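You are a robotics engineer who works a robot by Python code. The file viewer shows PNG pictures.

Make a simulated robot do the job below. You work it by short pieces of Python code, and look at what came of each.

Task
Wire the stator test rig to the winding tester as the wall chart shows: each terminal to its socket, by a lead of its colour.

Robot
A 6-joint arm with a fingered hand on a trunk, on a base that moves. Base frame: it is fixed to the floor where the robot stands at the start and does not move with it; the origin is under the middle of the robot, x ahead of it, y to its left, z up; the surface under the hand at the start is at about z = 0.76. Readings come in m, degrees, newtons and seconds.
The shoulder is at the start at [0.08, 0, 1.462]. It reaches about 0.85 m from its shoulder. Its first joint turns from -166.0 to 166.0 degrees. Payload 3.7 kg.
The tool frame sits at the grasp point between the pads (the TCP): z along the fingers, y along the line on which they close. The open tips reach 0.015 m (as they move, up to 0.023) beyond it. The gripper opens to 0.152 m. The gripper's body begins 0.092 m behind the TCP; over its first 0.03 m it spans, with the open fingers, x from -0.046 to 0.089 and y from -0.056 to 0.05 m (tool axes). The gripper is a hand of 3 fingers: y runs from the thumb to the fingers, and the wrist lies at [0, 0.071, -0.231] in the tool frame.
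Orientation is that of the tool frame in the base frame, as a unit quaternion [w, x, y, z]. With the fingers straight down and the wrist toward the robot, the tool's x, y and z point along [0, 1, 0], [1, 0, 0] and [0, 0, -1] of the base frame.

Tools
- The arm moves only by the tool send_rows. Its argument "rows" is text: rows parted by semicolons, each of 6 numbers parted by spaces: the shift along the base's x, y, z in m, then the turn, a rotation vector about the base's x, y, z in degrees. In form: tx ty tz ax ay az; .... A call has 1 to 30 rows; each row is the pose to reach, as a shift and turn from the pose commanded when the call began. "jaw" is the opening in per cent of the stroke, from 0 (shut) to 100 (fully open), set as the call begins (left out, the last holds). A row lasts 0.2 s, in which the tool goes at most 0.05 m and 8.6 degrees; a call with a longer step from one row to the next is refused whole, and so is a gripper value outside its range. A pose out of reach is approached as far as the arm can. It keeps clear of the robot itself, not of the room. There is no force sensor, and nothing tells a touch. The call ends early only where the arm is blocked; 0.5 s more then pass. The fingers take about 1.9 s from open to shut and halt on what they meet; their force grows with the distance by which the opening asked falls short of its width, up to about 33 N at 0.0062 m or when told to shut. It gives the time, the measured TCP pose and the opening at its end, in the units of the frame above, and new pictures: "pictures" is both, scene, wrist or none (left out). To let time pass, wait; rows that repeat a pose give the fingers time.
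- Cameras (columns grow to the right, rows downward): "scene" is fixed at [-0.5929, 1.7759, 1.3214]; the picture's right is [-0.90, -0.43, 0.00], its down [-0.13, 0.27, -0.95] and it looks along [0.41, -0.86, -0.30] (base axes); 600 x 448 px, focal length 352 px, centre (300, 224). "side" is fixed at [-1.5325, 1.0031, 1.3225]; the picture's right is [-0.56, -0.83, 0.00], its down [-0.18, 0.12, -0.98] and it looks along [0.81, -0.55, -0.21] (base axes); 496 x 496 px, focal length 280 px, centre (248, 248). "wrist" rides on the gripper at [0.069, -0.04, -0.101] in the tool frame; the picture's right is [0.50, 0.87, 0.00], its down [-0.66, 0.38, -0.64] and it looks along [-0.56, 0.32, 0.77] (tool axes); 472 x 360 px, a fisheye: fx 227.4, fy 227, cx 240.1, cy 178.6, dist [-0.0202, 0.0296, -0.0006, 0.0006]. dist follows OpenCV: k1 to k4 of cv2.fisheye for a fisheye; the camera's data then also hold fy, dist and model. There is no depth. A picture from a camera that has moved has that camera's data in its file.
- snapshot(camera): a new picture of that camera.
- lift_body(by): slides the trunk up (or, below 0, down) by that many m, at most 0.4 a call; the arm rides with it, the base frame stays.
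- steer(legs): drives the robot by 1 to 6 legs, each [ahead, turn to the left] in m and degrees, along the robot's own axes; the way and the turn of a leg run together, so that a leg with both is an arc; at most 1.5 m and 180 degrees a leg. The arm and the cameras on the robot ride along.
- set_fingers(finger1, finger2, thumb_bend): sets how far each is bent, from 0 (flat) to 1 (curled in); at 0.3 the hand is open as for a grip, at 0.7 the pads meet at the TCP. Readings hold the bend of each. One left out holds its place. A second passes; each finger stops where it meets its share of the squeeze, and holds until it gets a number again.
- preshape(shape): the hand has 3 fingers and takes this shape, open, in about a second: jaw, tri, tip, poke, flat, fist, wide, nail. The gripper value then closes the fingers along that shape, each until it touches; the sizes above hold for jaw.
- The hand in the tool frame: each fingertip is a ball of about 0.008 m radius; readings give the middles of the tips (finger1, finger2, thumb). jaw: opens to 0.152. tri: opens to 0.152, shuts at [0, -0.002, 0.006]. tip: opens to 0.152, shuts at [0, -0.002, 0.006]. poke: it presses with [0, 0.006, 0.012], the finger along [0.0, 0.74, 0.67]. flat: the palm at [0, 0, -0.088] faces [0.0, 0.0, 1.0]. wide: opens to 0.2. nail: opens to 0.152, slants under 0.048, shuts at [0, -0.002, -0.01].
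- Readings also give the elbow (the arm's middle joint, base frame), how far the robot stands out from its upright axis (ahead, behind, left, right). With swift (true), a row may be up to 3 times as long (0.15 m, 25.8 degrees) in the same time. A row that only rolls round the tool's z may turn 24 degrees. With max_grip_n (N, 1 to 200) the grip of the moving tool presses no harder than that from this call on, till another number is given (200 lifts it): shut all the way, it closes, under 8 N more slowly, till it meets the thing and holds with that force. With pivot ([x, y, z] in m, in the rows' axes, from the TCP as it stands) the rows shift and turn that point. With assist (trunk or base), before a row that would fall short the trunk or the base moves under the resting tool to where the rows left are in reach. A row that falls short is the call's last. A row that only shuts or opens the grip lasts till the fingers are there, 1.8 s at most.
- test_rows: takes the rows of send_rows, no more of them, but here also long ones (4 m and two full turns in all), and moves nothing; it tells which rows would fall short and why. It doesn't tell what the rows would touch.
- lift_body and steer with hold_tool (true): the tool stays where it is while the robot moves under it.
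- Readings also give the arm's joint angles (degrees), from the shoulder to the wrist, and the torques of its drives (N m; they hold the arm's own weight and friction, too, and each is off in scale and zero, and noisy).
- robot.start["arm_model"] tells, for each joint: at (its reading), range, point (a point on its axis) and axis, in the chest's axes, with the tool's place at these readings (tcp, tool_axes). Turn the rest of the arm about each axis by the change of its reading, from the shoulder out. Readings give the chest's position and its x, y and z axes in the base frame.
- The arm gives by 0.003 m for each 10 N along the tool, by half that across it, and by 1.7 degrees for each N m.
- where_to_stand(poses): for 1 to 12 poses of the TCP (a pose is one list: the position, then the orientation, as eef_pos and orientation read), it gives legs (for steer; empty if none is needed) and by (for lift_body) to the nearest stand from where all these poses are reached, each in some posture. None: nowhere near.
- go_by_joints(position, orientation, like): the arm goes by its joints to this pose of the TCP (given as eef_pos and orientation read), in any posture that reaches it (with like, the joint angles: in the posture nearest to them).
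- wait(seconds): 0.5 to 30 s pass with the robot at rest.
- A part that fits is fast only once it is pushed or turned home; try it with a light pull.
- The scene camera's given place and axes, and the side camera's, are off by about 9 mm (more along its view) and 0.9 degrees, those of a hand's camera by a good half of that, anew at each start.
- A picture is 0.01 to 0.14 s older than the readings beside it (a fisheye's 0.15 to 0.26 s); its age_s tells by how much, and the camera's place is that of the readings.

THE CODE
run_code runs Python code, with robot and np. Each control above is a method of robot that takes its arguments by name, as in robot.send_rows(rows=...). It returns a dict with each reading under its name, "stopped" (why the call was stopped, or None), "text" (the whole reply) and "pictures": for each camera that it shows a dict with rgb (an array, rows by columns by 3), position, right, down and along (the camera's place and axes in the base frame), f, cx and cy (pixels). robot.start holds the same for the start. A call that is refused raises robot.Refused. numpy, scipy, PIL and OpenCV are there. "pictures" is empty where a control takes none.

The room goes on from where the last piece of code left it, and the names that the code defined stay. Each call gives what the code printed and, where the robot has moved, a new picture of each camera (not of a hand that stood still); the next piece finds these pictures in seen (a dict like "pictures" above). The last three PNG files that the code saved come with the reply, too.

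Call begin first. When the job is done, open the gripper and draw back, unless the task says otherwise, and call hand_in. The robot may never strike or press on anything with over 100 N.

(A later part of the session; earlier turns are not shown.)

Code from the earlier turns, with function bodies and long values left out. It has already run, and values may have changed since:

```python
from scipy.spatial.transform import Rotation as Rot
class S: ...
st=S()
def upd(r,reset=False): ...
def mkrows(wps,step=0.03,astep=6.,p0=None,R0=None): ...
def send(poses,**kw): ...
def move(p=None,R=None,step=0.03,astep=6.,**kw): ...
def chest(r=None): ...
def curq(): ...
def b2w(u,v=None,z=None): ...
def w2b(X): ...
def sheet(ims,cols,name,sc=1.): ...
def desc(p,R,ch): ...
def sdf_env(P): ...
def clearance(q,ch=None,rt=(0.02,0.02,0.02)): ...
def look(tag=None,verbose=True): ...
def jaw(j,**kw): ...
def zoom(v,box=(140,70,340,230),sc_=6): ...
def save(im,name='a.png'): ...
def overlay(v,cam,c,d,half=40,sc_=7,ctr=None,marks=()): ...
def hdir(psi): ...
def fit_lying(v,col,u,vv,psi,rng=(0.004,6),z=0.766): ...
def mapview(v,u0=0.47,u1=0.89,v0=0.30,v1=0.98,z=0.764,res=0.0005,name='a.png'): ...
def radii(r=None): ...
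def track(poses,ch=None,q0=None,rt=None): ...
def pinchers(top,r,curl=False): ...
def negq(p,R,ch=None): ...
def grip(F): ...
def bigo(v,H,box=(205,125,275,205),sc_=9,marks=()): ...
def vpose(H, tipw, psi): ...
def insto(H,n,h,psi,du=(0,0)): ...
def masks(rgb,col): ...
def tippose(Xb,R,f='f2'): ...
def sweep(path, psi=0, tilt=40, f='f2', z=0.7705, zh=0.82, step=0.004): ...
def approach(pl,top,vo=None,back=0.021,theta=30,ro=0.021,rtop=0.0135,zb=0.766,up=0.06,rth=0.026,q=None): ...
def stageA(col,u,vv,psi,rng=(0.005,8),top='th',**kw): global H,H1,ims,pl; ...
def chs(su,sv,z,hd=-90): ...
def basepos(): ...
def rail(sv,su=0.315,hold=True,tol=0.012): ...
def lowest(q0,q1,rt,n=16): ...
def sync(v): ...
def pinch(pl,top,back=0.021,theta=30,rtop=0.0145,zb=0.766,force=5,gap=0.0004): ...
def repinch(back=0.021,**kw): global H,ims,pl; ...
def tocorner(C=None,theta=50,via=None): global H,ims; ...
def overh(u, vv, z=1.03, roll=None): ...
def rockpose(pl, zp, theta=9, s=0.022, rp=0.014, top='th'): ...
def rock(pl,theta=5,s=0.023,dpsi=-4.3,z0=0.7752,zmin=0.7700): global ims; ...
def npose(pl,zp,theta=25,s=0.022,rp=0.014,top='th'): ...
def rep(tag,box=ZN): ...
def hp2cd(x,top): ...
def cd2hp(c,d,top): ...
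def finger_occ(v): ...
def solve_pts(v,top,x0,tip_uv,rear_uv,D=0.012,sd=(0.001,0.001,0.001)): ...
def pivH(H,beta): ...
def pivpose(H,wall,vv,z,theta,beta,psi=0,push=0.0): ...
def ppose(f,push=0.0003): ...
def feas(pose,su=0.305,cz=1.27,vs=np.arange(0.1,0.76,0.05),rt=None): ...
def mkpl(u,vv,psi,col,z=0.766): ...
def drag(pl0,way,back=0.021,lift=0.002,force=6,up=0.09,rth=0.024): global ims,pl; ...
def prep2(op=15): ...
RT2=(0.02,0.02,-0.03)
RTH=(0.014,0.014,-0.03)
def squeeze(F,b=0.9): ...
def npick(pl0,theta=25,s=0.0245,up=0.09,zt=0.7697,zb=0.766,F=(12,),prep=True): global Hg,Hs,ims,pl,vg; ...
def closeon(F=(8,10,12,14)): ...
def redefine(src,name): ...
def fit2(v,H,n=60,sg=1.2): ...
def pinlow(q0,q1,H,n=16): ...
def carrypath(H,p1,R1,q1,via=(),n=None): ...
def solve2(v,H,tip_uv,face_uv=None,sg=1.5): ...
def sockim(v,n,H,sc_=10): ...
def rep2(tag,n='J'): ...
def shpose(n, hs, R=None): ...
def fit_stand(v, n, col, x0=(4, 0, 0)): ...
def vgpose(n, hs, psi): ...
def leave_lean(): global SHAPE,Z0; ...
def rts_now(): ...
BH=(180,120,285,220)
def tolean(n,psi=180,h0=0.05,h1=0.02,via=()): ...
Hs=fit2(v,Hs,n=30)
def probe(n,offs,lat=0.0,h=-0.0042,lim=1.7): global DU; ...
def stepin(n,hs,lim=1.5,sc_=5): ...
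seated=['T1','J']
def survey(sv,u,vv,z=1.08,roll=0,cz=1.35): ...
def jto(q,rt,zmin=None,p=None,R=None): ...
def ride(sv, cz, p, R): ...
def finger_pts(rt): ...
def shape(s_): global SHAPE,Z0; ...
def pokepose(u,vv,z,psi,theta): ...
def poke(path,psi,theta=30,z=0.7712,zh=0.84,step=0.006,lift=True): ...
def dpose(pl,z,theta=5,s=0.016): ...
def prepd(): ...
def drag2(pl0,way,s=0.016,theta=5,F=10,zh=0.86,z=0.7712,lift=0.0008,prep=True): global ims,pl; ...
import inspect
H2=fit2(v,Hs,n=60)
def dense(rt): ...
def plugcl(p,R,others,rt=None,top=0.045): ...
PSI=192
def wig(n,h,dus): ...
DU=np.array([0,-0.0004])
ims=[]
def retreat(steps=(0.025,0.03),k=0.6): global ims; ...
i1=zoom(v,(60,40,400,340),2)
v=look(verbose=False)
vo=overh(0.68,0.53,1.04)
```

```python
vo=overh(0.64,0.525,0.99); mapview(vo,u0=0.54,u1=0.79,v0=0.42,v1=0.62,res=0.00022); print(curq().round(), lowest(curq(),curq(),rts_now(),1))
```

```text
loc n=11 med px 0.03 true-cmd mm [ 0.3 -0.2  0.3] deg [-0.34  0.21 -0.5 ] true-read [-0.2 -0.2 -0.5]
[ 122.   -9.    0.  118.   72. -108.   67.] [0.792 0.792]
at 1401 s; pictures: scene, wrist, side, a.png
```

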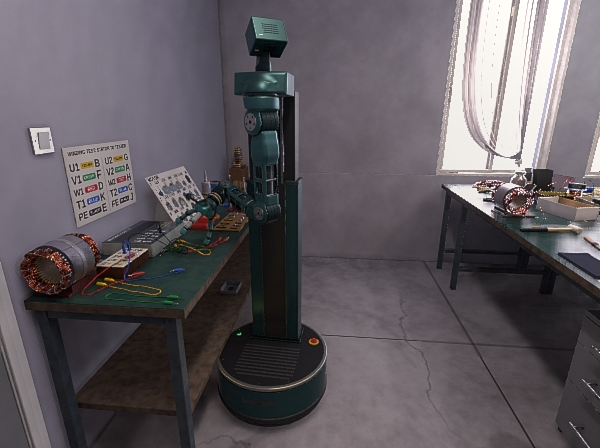

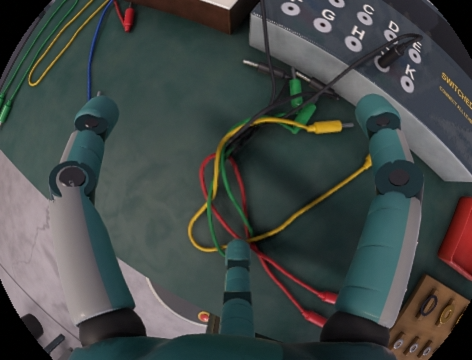

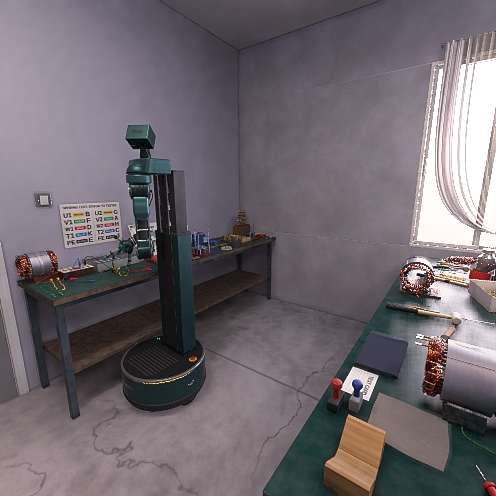

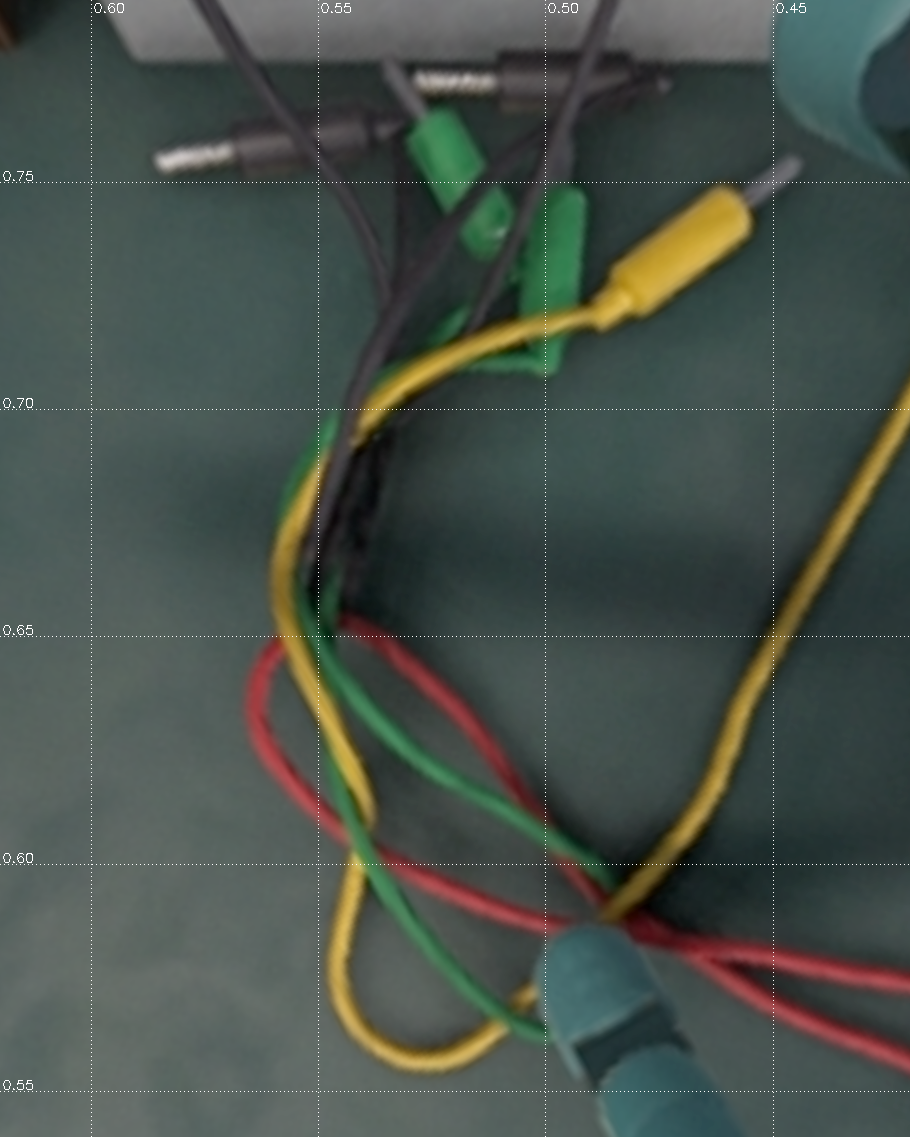

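```python
def push(n,h=-0.016,maxlag=9.9,first=(-0.009,-0.013)):
    global ims,LOG
    ims=[]; LOG=[]; hs=list(first)+[h-0.002*i for i in range(9)]; click=False
    for h in hs:
        move(*insto(Hs,n,h,PSI,DU),step=0.002); v=look(verbose=False); e=w2b(v['p']-v['cp'])*1000; d=h*1000+e[2]
        LOG.append((h,e[2],d)); print('%.3f lag %s depth %.1f nf %d tq %.1f'%(h,e.round(1),d,v['nf'],st.r['joint torques'][1]),radii()[:2]); ims.append(sockim(v,n,Hs,5))
        if len(LOG)>2 and LOG[-2][1]>4.2 and e[2]<LOG[-2][1]-0.5 and d<-17.5: click=True; break
        if e[2]>maxlag-1.1 or (d>-9 and e[2]>4): break
    ims=ims[-4:]; sheet(ims,4,'a.png'); print('click' if click else 'NO CLICK'); return click
def letgo(n,r=0.019):
    global ims
    d=LOG[-1][2]/1000; move(*insto(Hs,n,d,PSI,DU),step=0.002); grip(200); pinchers('th',r); v=look(verbose=False)
    if n not in seated: seated.append(n)
    i0=zoom(v,(150,100,350,300),2.25); d=-st.R[:,2]*[1,1,0.6]; o=[i0]
    for s_ in (0.025,0.03):
        move(st.p+d*s_,step=0.006); v=look(verbose=False); o.append(zoom(v,(80,60,380,360),1.5))
    sheet(o,3,'b.png')
move(st.p+[0,0,0.08],step=0.02); vo=overh(0.70,0.43,1.05); 
pl=fit_lying(vo,'yellow',0.757,0.40,-15,rng=(0.006,10)); print(pl['b'],pl['psi'],pl['score']); save(overlay(vo,vo['cam'],pl['c'],pl['d'],45,6),'b.png')
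print(' '*8+''.join('%4d'%(100*x) for x in np.arange(0.1,0.76,0.05)))
for th in (25,30): 
    print('pick    '+feas(npose(pl,0.772,th,0.0245),cz=1.30))
for psi in (180,200,215): print('B ',psi,' '+feas(insto(Hs,'B',0,psi),cz=1.33))
prep2(); ch=chs(0.31,0.30,1.30,90)
for th in (20,25,30): p,R=npose(pl,0.772,th,0.0245); print(th,clearance(negq(p,R,ch),ch,RT2),plugcl(p,R,['J'],RT2))
```

```text
loc n=24 med px 0.02 true-cmd mm [-0.3 -0.6  0.3] deg [ 0.34 -0.14  0.07] true-read [-0.2 -1.2  0.4]
[0.75548114 0.40024623 0.766     ] -16.407357596695043 45.4830436706543
          10  15  20  25  30  35  40  45  50  55  60  65  70  75
pick     -91 -99-105-111-117-125-135-149   .   . 157 143 132 122
pick     -85 -93 -99-104-109-116-125-140-162   . 149 134 122 112
B  180     .  42  36  30  24  18  11   4  -2  -9 -16 -23 -30 -36
B  200     .  13   8   3  -2  -9 -15 -22 -29 -36 -43 -49 -55 -62
B  215    -3  -7 -12 -17 -23 -29 -35 -42 -48 -55 -61 -68 -74   .
20 {'arm': (0.145, 'table'), 'fing': (0.002, 'table'), 'body': (0.048, 'tester')} {'J': np.float64(60.9)}
25 {'arm': (0.132, 'table'), 'fing': (0.002, 'table'), 'body': (0.054, 'tester')} {'J': np.float64(62.3)}
30 {'arm': (0.118, 'table'), 'fing': (0.001, 'table'), 'body': (0.059, 'tester')} {'J': np.float64(63.7)}
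at 1411 s; pictures: scene, wrist, side, b.png
```

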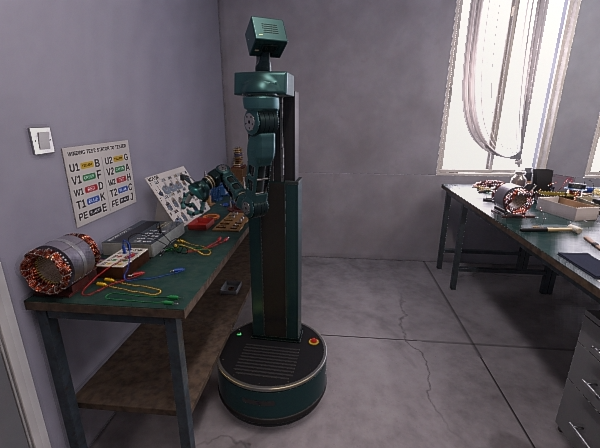

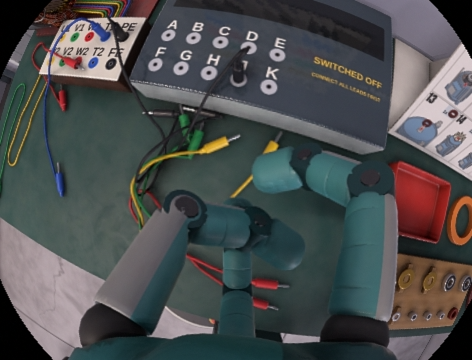

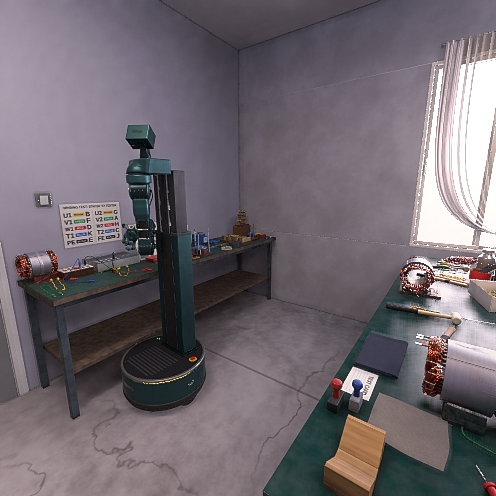

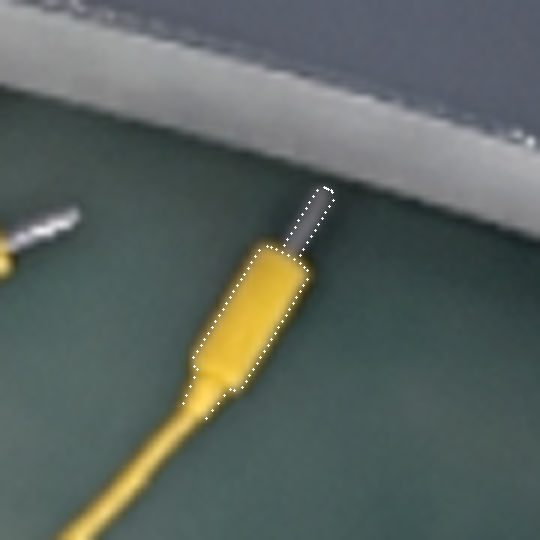

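```python
src=inspect.getsource(npick).replace("F=(12,),prep=True):","F=(14,22,33),prep=False,back=0.0):").replace("zt=0.7697","zt=0.7694").replace("move(st.p+[0,0,0.012],step=0.004)","move(st.p+[0,0,0.012]-pl['d']*back,step=0.004)")
redefine(src,'npick')
def envcl(p,R,rt):
    S_=dense(rt); d=sdf_env(w2b(S_[:,:3]@R.T+p)); return {k:round(float((x-S_[:,3]).min())*1000) for k,x in d.items() if (x-S_[:,3]).min()<0.03}
print(envcl(*npose(pl,0.7694,25,0.0245),RT2)); assert envcl(*npose(pl,0.7694,25,0.0245),RT2).get('tester',30)>2
ride(0.36,1.32,*npose(pl,0.92,25,0.0245)); npick(pl,25,up=0.10,back=0.02); print(Hs['x'])
```

```text
{'table': -1, 'tester': 16}
base {'u': 0.318, 'v': 0.28, 'hd': 90.1, 'su': 0.316, 'sv': 0.364, 'z': 1.319}
{'margin': np.float64(29.7), 'jump': np.float64(3.4), 'q': array([  72.,   -2.,    0.,   92.,  -50.,  -42., -122.]), 'cl': {'arm': (0.132, 'table'), 'fing': (0.002, 'table'), 'body': (0.054, 'tester')}}
plug [0.7554 0.4003 0.766 ] -19.6 31 nf 10
offset [-0.3 -0.4  0.1] plug [0.7551 0.4005 0.766 ] -18.5 32
lag 1.5 torque -1.4
 close 8 [(16.6, -9.7), (16.6, -8.5)]
 close 10 [(13.8, -7.8), (14.7, -7.1)]
on table [-3.9  3.1 24.7 65.1 -2.5] 38
[(9.9, 0.9), (12.5, 1.4), (-29.0, -39.8)]
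held [-17.8   0.   32.1  70.5  -2.7] 26 [(9.9, 0.9), (12.5, 1.4)]
[-1.77560220e+01  3.64344872e-02  3.21232981e+01  7.04575319e+01
 -2.67770897e+00]
at 1452 s; pictures: scene, wrist, side, b.png, a.png
```

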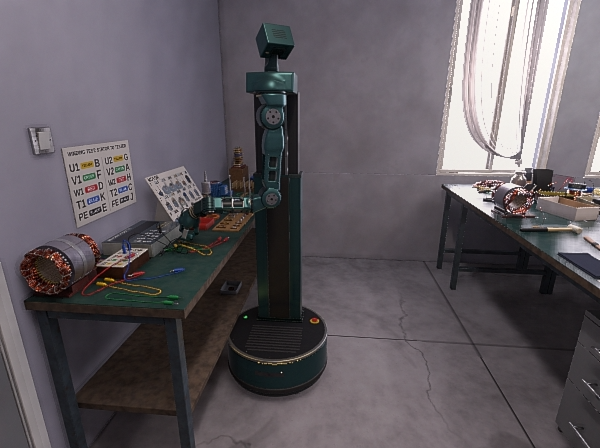

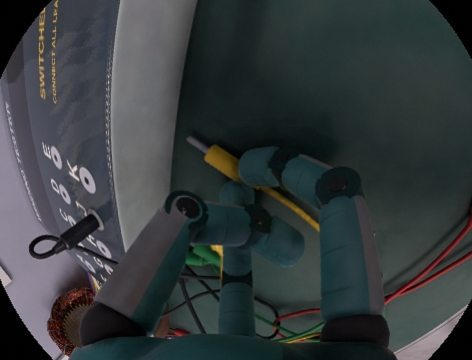

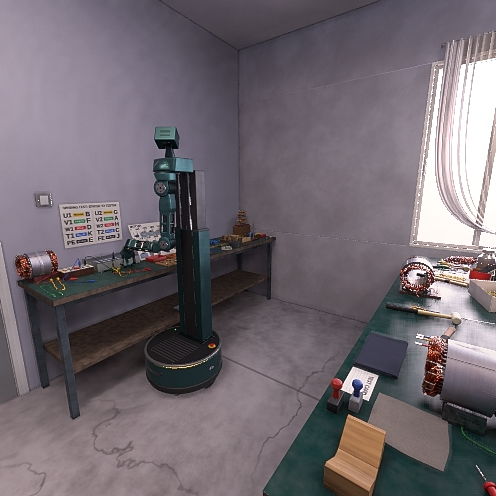

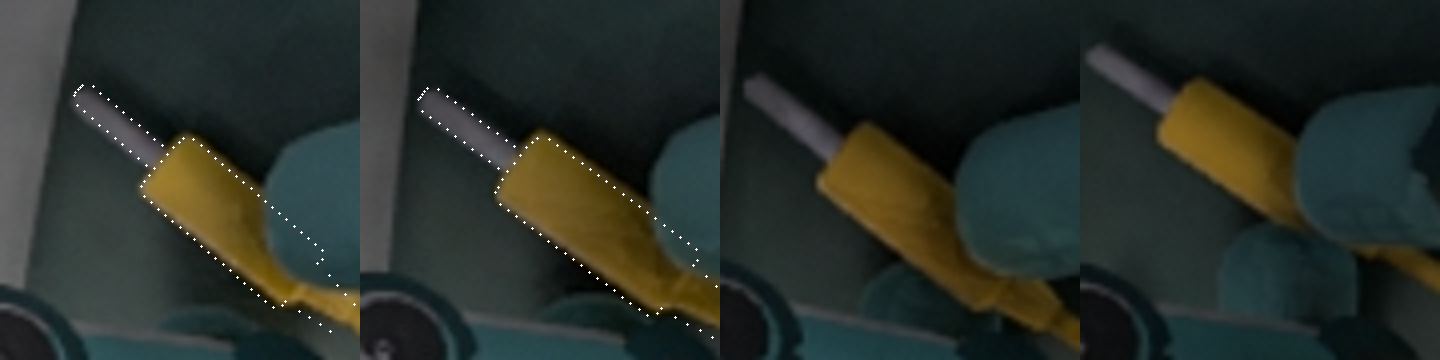

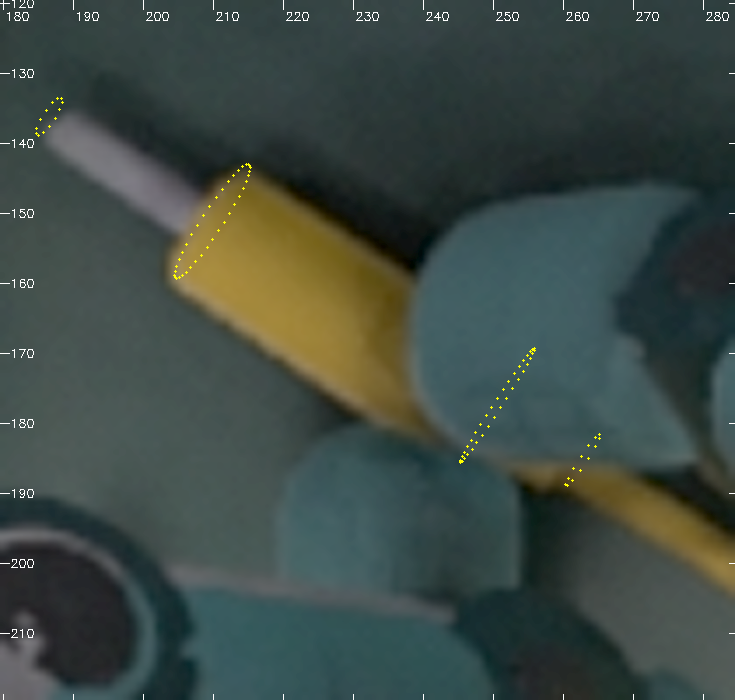

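```python
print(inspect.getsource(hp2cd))
def tipw(): return w2b(st.p+st.R@Hs['tip'])
def gotip(*pts,R=None,step=0.012):
    R=st.R if R is None else R
    ps=mkrows([(b2w(np.array(x,float))-R@Hs['tip'],R) for x in pts],step); tr=track(ps,rt=RTH); assert tr and tr['margin']>2 and tr['jump']<20 and min(x[0] for x in tr['cl'].values())>0.001,tr
    send(ps); print(tipw().round(3),curq().round(),radii()[:2])
def scn(box=(90,150,270,330),k=5,name='b.png'): save(zoom(robot.snapshot(camera='scene')['pictures']['scene'],box,k),name)
gotip((0.74,0.40,0.85),(0.70,0.36,0.98)); v=look(verbose=False); H2=fit2(v,Hs,n=60); save(bigo(v,H2,BH,6),'a.png'); scn()
```

```text
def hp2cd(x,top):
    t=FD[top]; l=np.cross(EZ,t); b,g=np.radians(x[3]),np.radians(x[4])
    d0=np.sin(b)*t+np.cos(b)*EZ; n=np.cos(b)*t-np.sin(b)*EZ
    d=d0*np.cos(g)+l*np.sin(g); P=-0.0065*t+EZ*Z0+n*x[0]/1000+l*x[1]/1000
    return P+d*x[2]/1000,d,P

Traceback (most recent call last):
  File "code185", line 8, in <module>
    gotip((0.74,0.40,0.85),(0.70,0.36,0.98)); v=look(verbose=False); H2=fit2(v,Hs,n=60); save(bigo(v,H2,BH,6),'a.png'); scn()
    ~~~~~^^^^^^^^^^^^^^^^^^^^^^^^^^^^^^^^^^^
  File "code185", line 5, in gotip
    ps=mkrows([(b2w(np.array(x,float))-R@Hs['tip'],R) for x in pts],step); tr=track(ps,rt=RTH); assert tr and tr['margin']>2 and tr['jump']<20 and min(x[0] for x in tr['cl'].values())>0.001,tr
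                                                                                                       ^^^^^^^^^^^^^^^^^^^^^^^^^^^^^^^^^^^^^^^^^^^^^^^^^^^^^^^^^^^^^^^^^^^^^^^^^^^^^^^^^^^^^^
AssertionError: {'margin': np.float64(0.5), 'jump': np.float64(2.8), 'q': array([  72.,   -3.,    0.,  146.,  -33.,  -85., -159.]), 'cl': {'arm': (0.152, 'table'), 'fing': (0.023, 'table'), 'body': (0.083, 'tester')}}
at 1452 s; pictures: none, as the robot has not moved
```

```python
def liftb(dz):
    r=robot.lift_body(by=float(dz)); upd(r,True)
    if r['stopped']: print(r['text'])
    print('chest',chest()[0][2].round(3),tipw().round(3),radii()[:2])
gotip((0.74,0.40,0.82),(0.72,0.37,0.84)); liftb(0.13); v=look(verbose=False); H2=fit2(v,Hs,n=60); save(bigo(v,H2,BH,6),'a.png'); scn()
```

```text
[0.72 0.37 0.84] [  71.  -12.    0.  120.  -42.  -56. -136.] [(10.5, 0.0), (12.5, 1.4)]
chest 1.449 [0.719 0.371 0.97 ] [(10.5, 0.0), (12.5, 1.4)]
held [-16.1  -0.   32.8  68.1  -2.5] 19 [(10.5, 0.0), (12.5, 1.4)]
at 1457 s; pictures: scene, wrist, side, a.png, b.png
```

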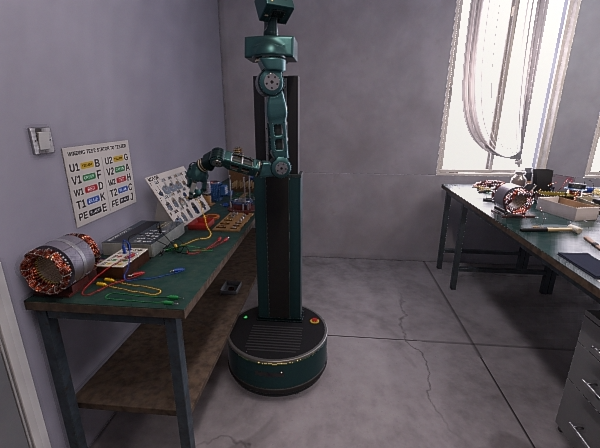

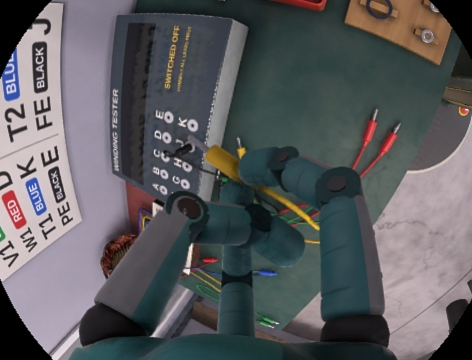

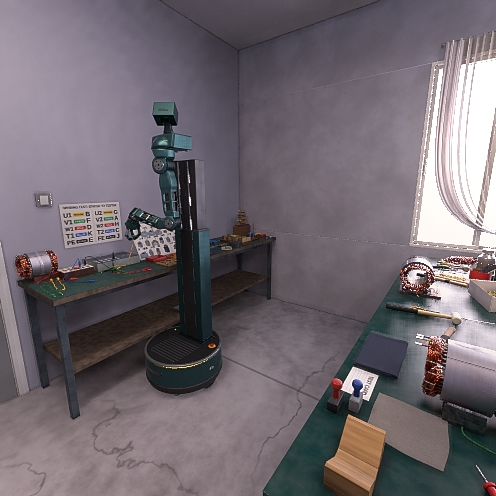

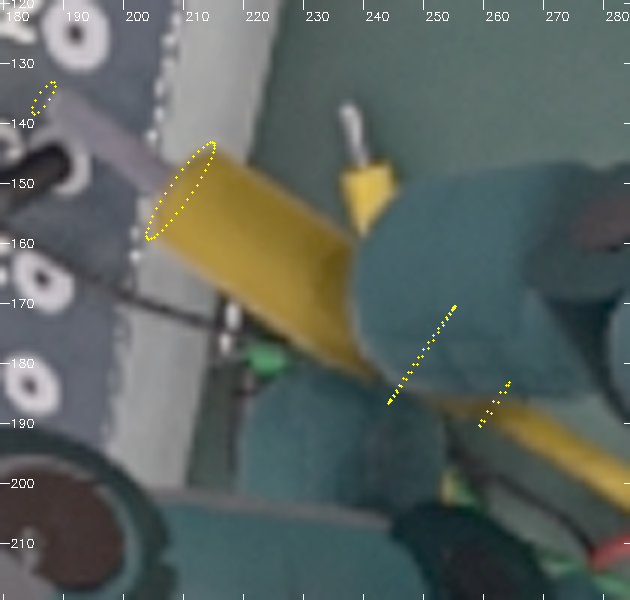

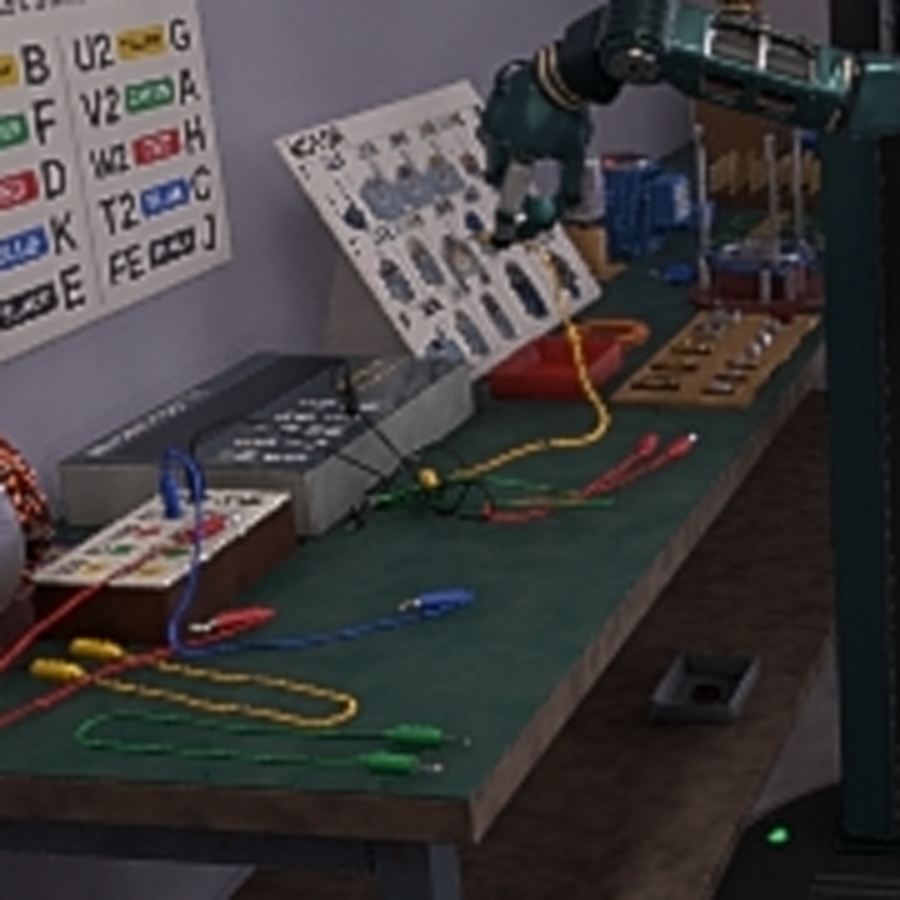

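```python
liftb(0.08); scn((120,170,250,300),5,'a.png'); gotip((0.70,0.37,1.06)); liftb(0.07); scn((120,170,250,300),5,'b.png')
```

```text
chest 1.479 [0.721 0.369 0.999] [(10.5, 0.0), (12.5, 1.4)]
[0.7  0.37 1.06] [  69.  -12.    0.  134.  -39.  -68. -144.] [(10.5, 0.0), (12.5, 1.4)]
chest 1.479 [0.698 0.371 1.062] [(10.5, 0.0), (12.5, 1.4)]
at 1460 s; pictures: scene, wrist, side, a.png, b.png
```

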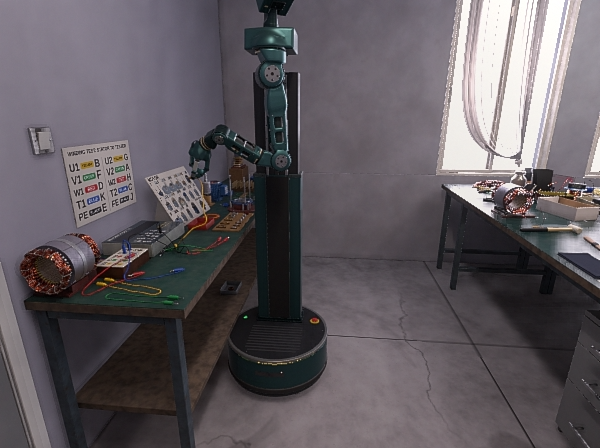

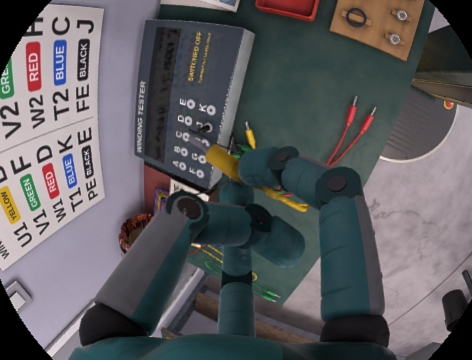

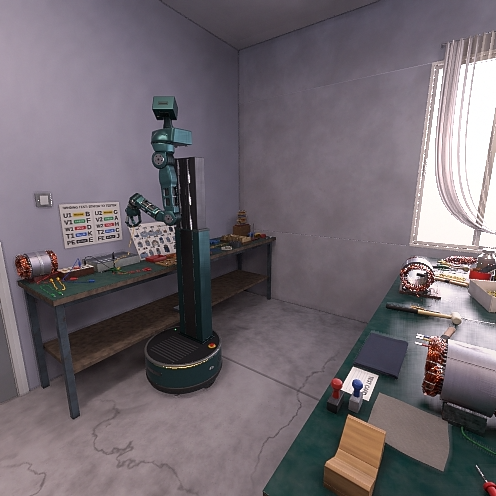

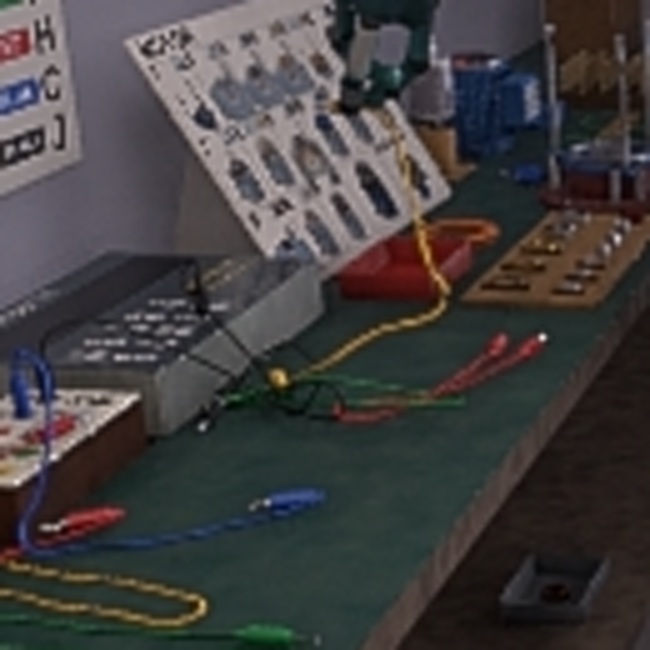

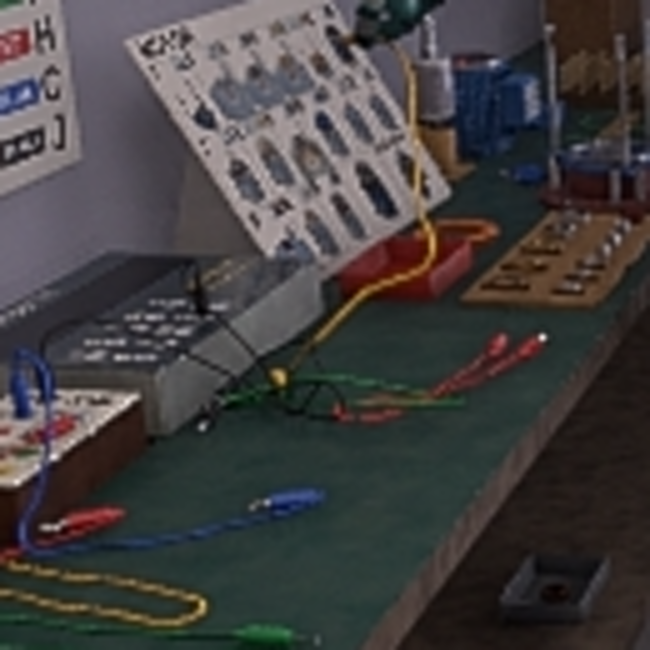

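```python
def Rplug(psi,pitch):
    # hand attitude with the held plug's pin heading psi, dipping `pitch` degrees (90 = straight down)
    R=vpose(Hs,np.zeros(3),psi)[1]; ax=np.cross([0,0,1.],hdir(psi)); return Rot.from_rotvec(-ax*np.radians(90-pitch)).as_matrix()@R
print(w2b(Rplug(-18,0)@Hs['d']).round(2), np.degrees(Rot.from_matrix(Rplug(-18,0)@st.R.T).magnitude()))
for tip in ((0.72,0.47,1.15),(0.72,0.47,1.24),(0.70,0.62,1.24),(0.68,0.66,1.2),(0.66,0.70,1.1)):
    print(tip)
    for psi in (-20,-50,-90,-130):
        print('  ',psi,[desc(b2w(*tip)-Rplug(psi,pi_)@Hs['tip'],Rplug(psi,pi_),chest()) for pi_ in (0,30,60,90)])
```

```text
[ 0.95 -0.31 -0.  ] 9.012347898218074
(0.72, 0.47, 1.15)
   -20 ['-54,-101,-154 e126', '-', '-', '-']
   -50 ['-', '-', '-', '-']
   -90 ['-', '-', '-', '-']
   -130 ['-', '-', '-', '-']
(0.72, 0.47, 1.24)
   -20 ['-59,-111,-170 e131', '-', '-', '-']
   -50 ['-', '-', '-', '-']
   -90 ['-', '-', '-', '-']
   -130 ['-', '-', '-', '-']
(0.7, 0.62, 1.24)
   -20 ['-68,-112,-152 e107', '-', '-', '-']
   -50 ['-', '-', '-', '-']
   -90 ['-', '-', '-', '-']
   -130 ['-', '-', '-', '-']
(0.68, 0.66, 1.2)
   -20 ['-68,-111,-141 e98', '-', '-', '-']
   -50 ['-', '-', '-', '-']
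   -90 ['-', '-', '-', '-']
   -130 ['-', '-', '-', '-']
(0.66, 0.7, 1.1)
   -20 ['-64,-106,-120 e82', '-', '-', '-']
   -50 ['-', '-', '-', '28,-112,-106 e51']
   -90 ['-', '-', '-', '33,-113,-60 e99']
   -130 ['-', '-', '-', '13,-101,-15 e124']
at 1460 s; pictures: none, as the robot has not moved
```

```python
gotip((0.73,0.47,1.13)); scn((120,150,250,300),5,'a.png'); gotip((0.73,0.53,1.21)); scn((120,150,250,300),5,'b.png')
```

```text
[0.73 0.47 1.13] [  52.    8.    0.  130.  -49.  -89. -146.] [(10.5, 0.0), (12.5, 1.4)]
[0.73 0.53 1.21] [  44.   24.    0.  129.  -57. -102. -155.] [(10.5, 0.0), (12.5, 1.4)]
at 1466 s; pictures: scene, wrist, side, a.png, b.png
```

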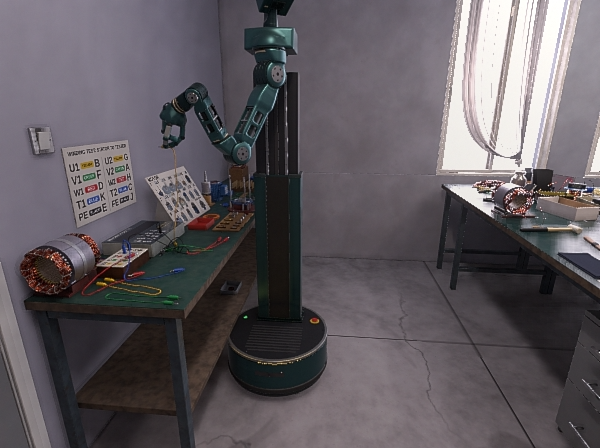

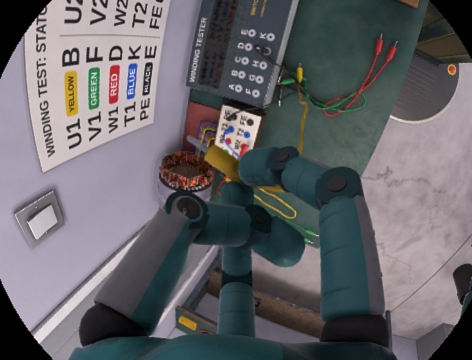

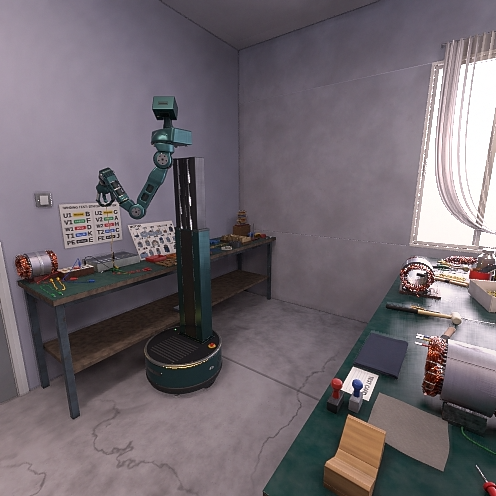

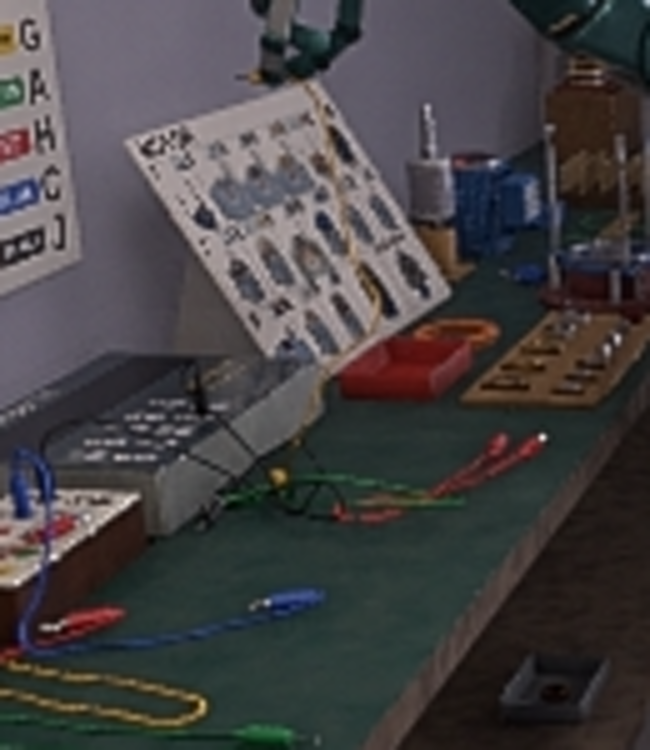

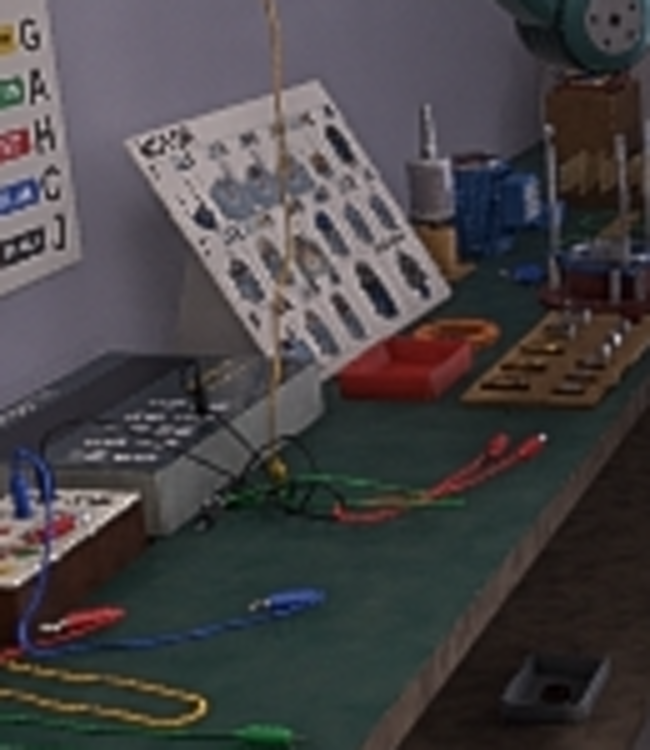

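```python
v=look(verbose=False); save(zoom(v,(255,45,355,135),10),'a.png'); save(zoom(robot.snapshot(camera='side')['pictures']['side'],(95,235,145,280),14),'b.png')
```

```text
at 1466 s; pictures: scene, wrist, side, a.png, b.png
```

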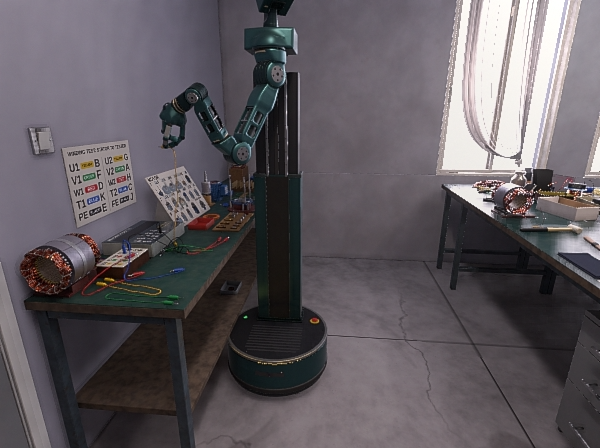

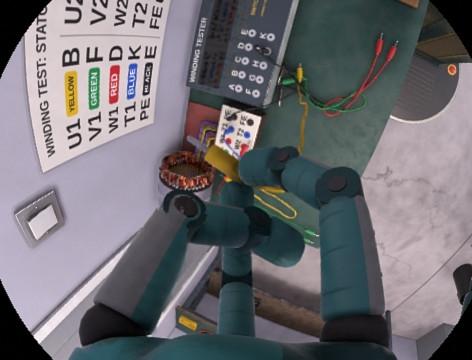

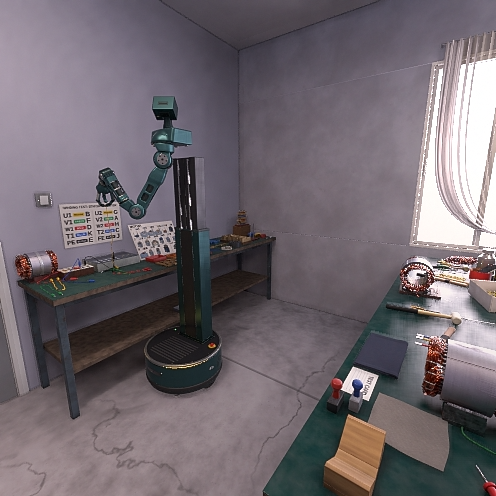

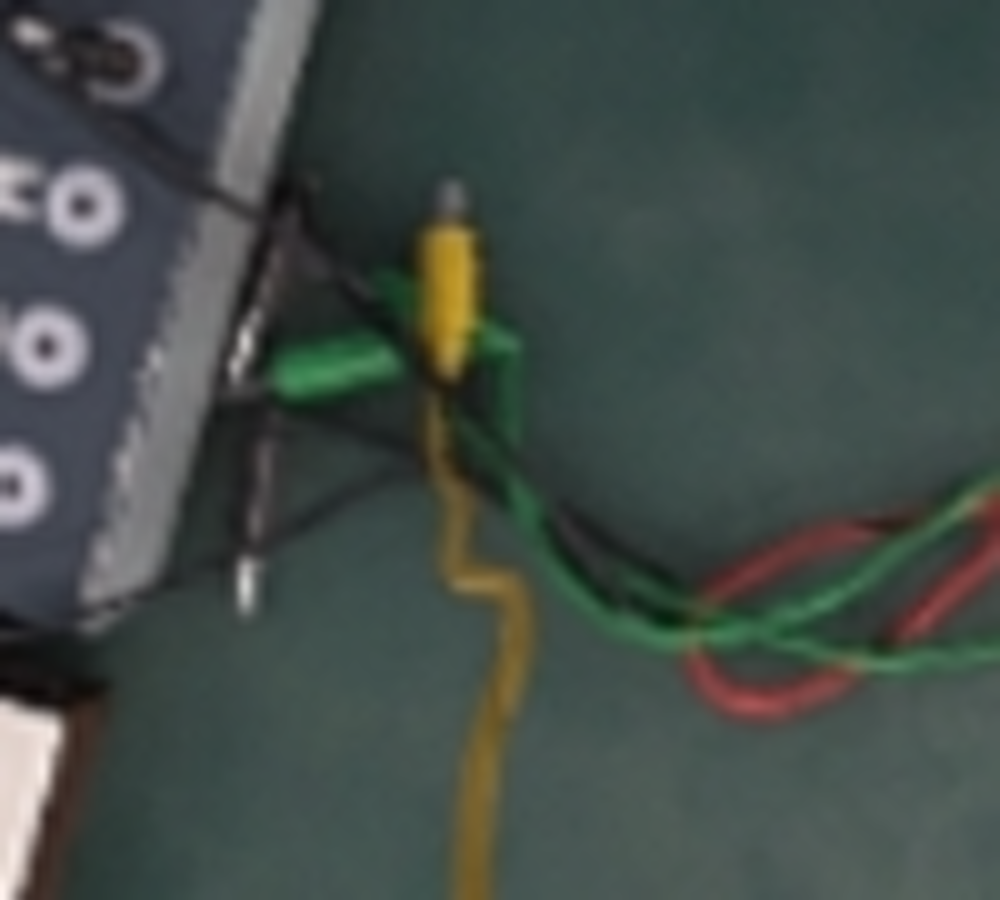

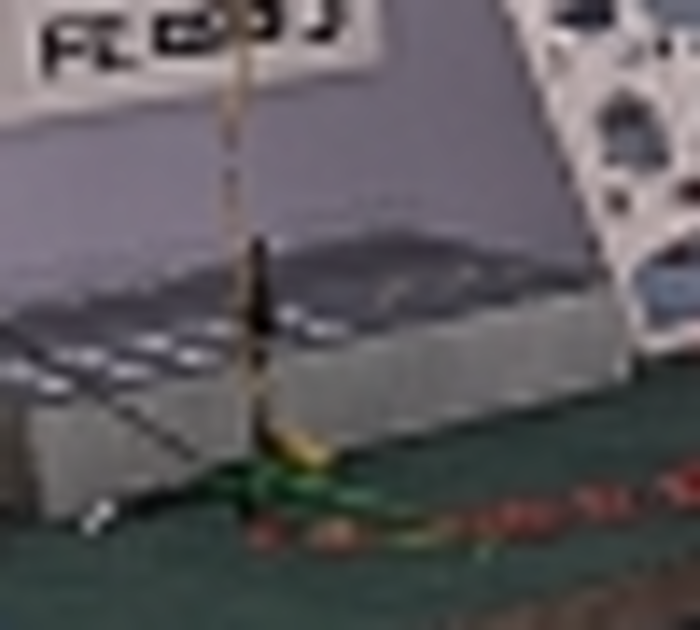

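```python
gotip((0.73,0.58,1.245)); scn((120,190,220,290),6,'a.png'); gotip((0.72,0.64,1.245)); scn((120,190,220,290),6,'b.png')
```

```text
[0.73  0.58  1.245] [  38.   33.    0.  121.  -62. -105. -155.] [(10.5, 0.0), (12.5, 1.4)]
[0.72  0.64  1.245] [  32.   37.    0.  110.  -66. -105. -148.] [(10.5, 0.0), (12.5, 1.4)]
at 1470 s; pictures: scene, wrist, side, a.png, b.png
```

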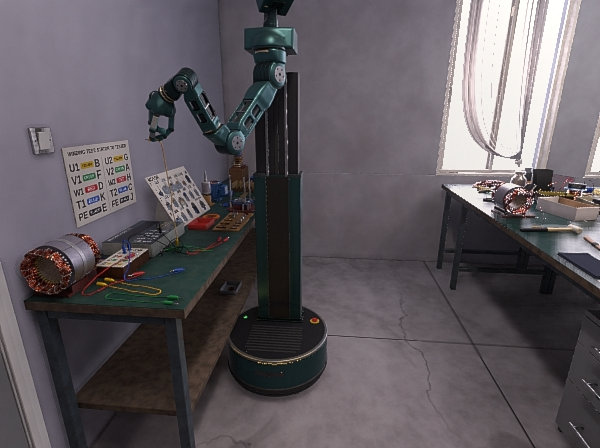

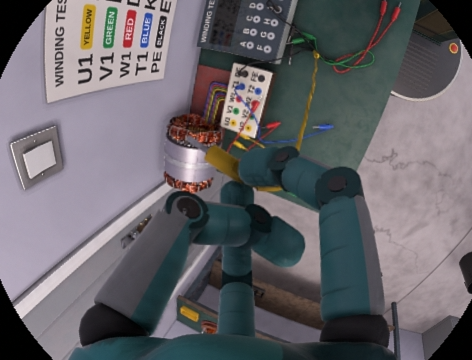

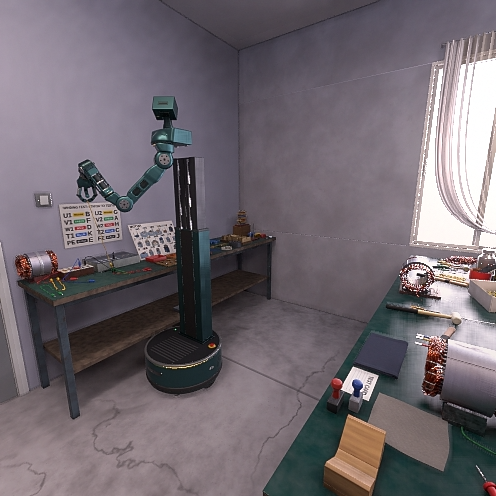

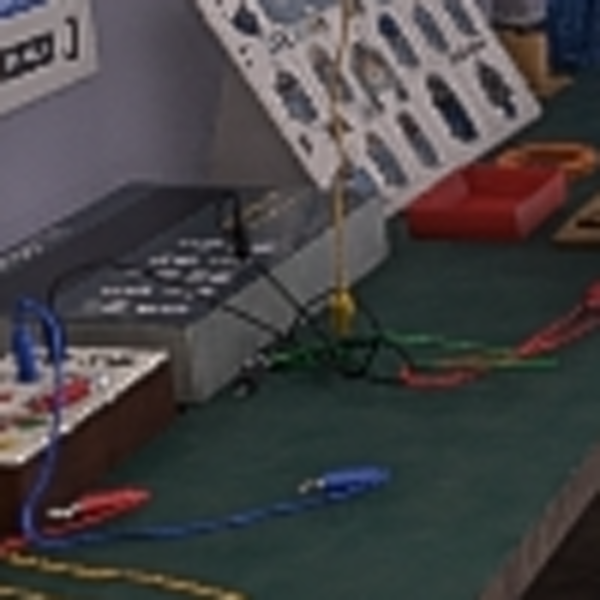

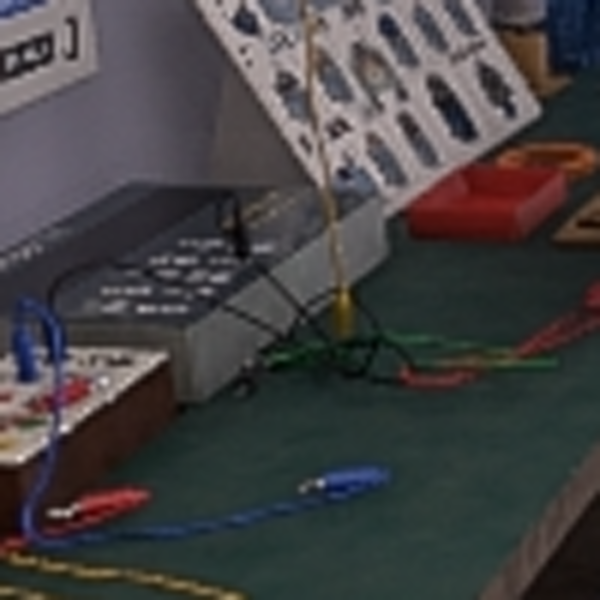

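```python
gotip((0.71,0.68,1.285),step=0.008); scn((120,190,220,290),6,'a.png'); gotip((0.70,0.72,1.30),step=0.008); scn((120,190,220,290),6,'b.png')
```

```text
[0.71  0.68  1.285] [  28.   46.    0.  103.  -69. -107. -148.] [(10.5, 0.0), (12.5, 1.4)]
[0.7  0.72 1.3 ] [  25.   51.    0.   94.  -71. -107. -144.] [(10.5, 0.0), (12.5, 1.4)]
at 1474 s; pictures: scene, wrist, side, a.png, b.png
```

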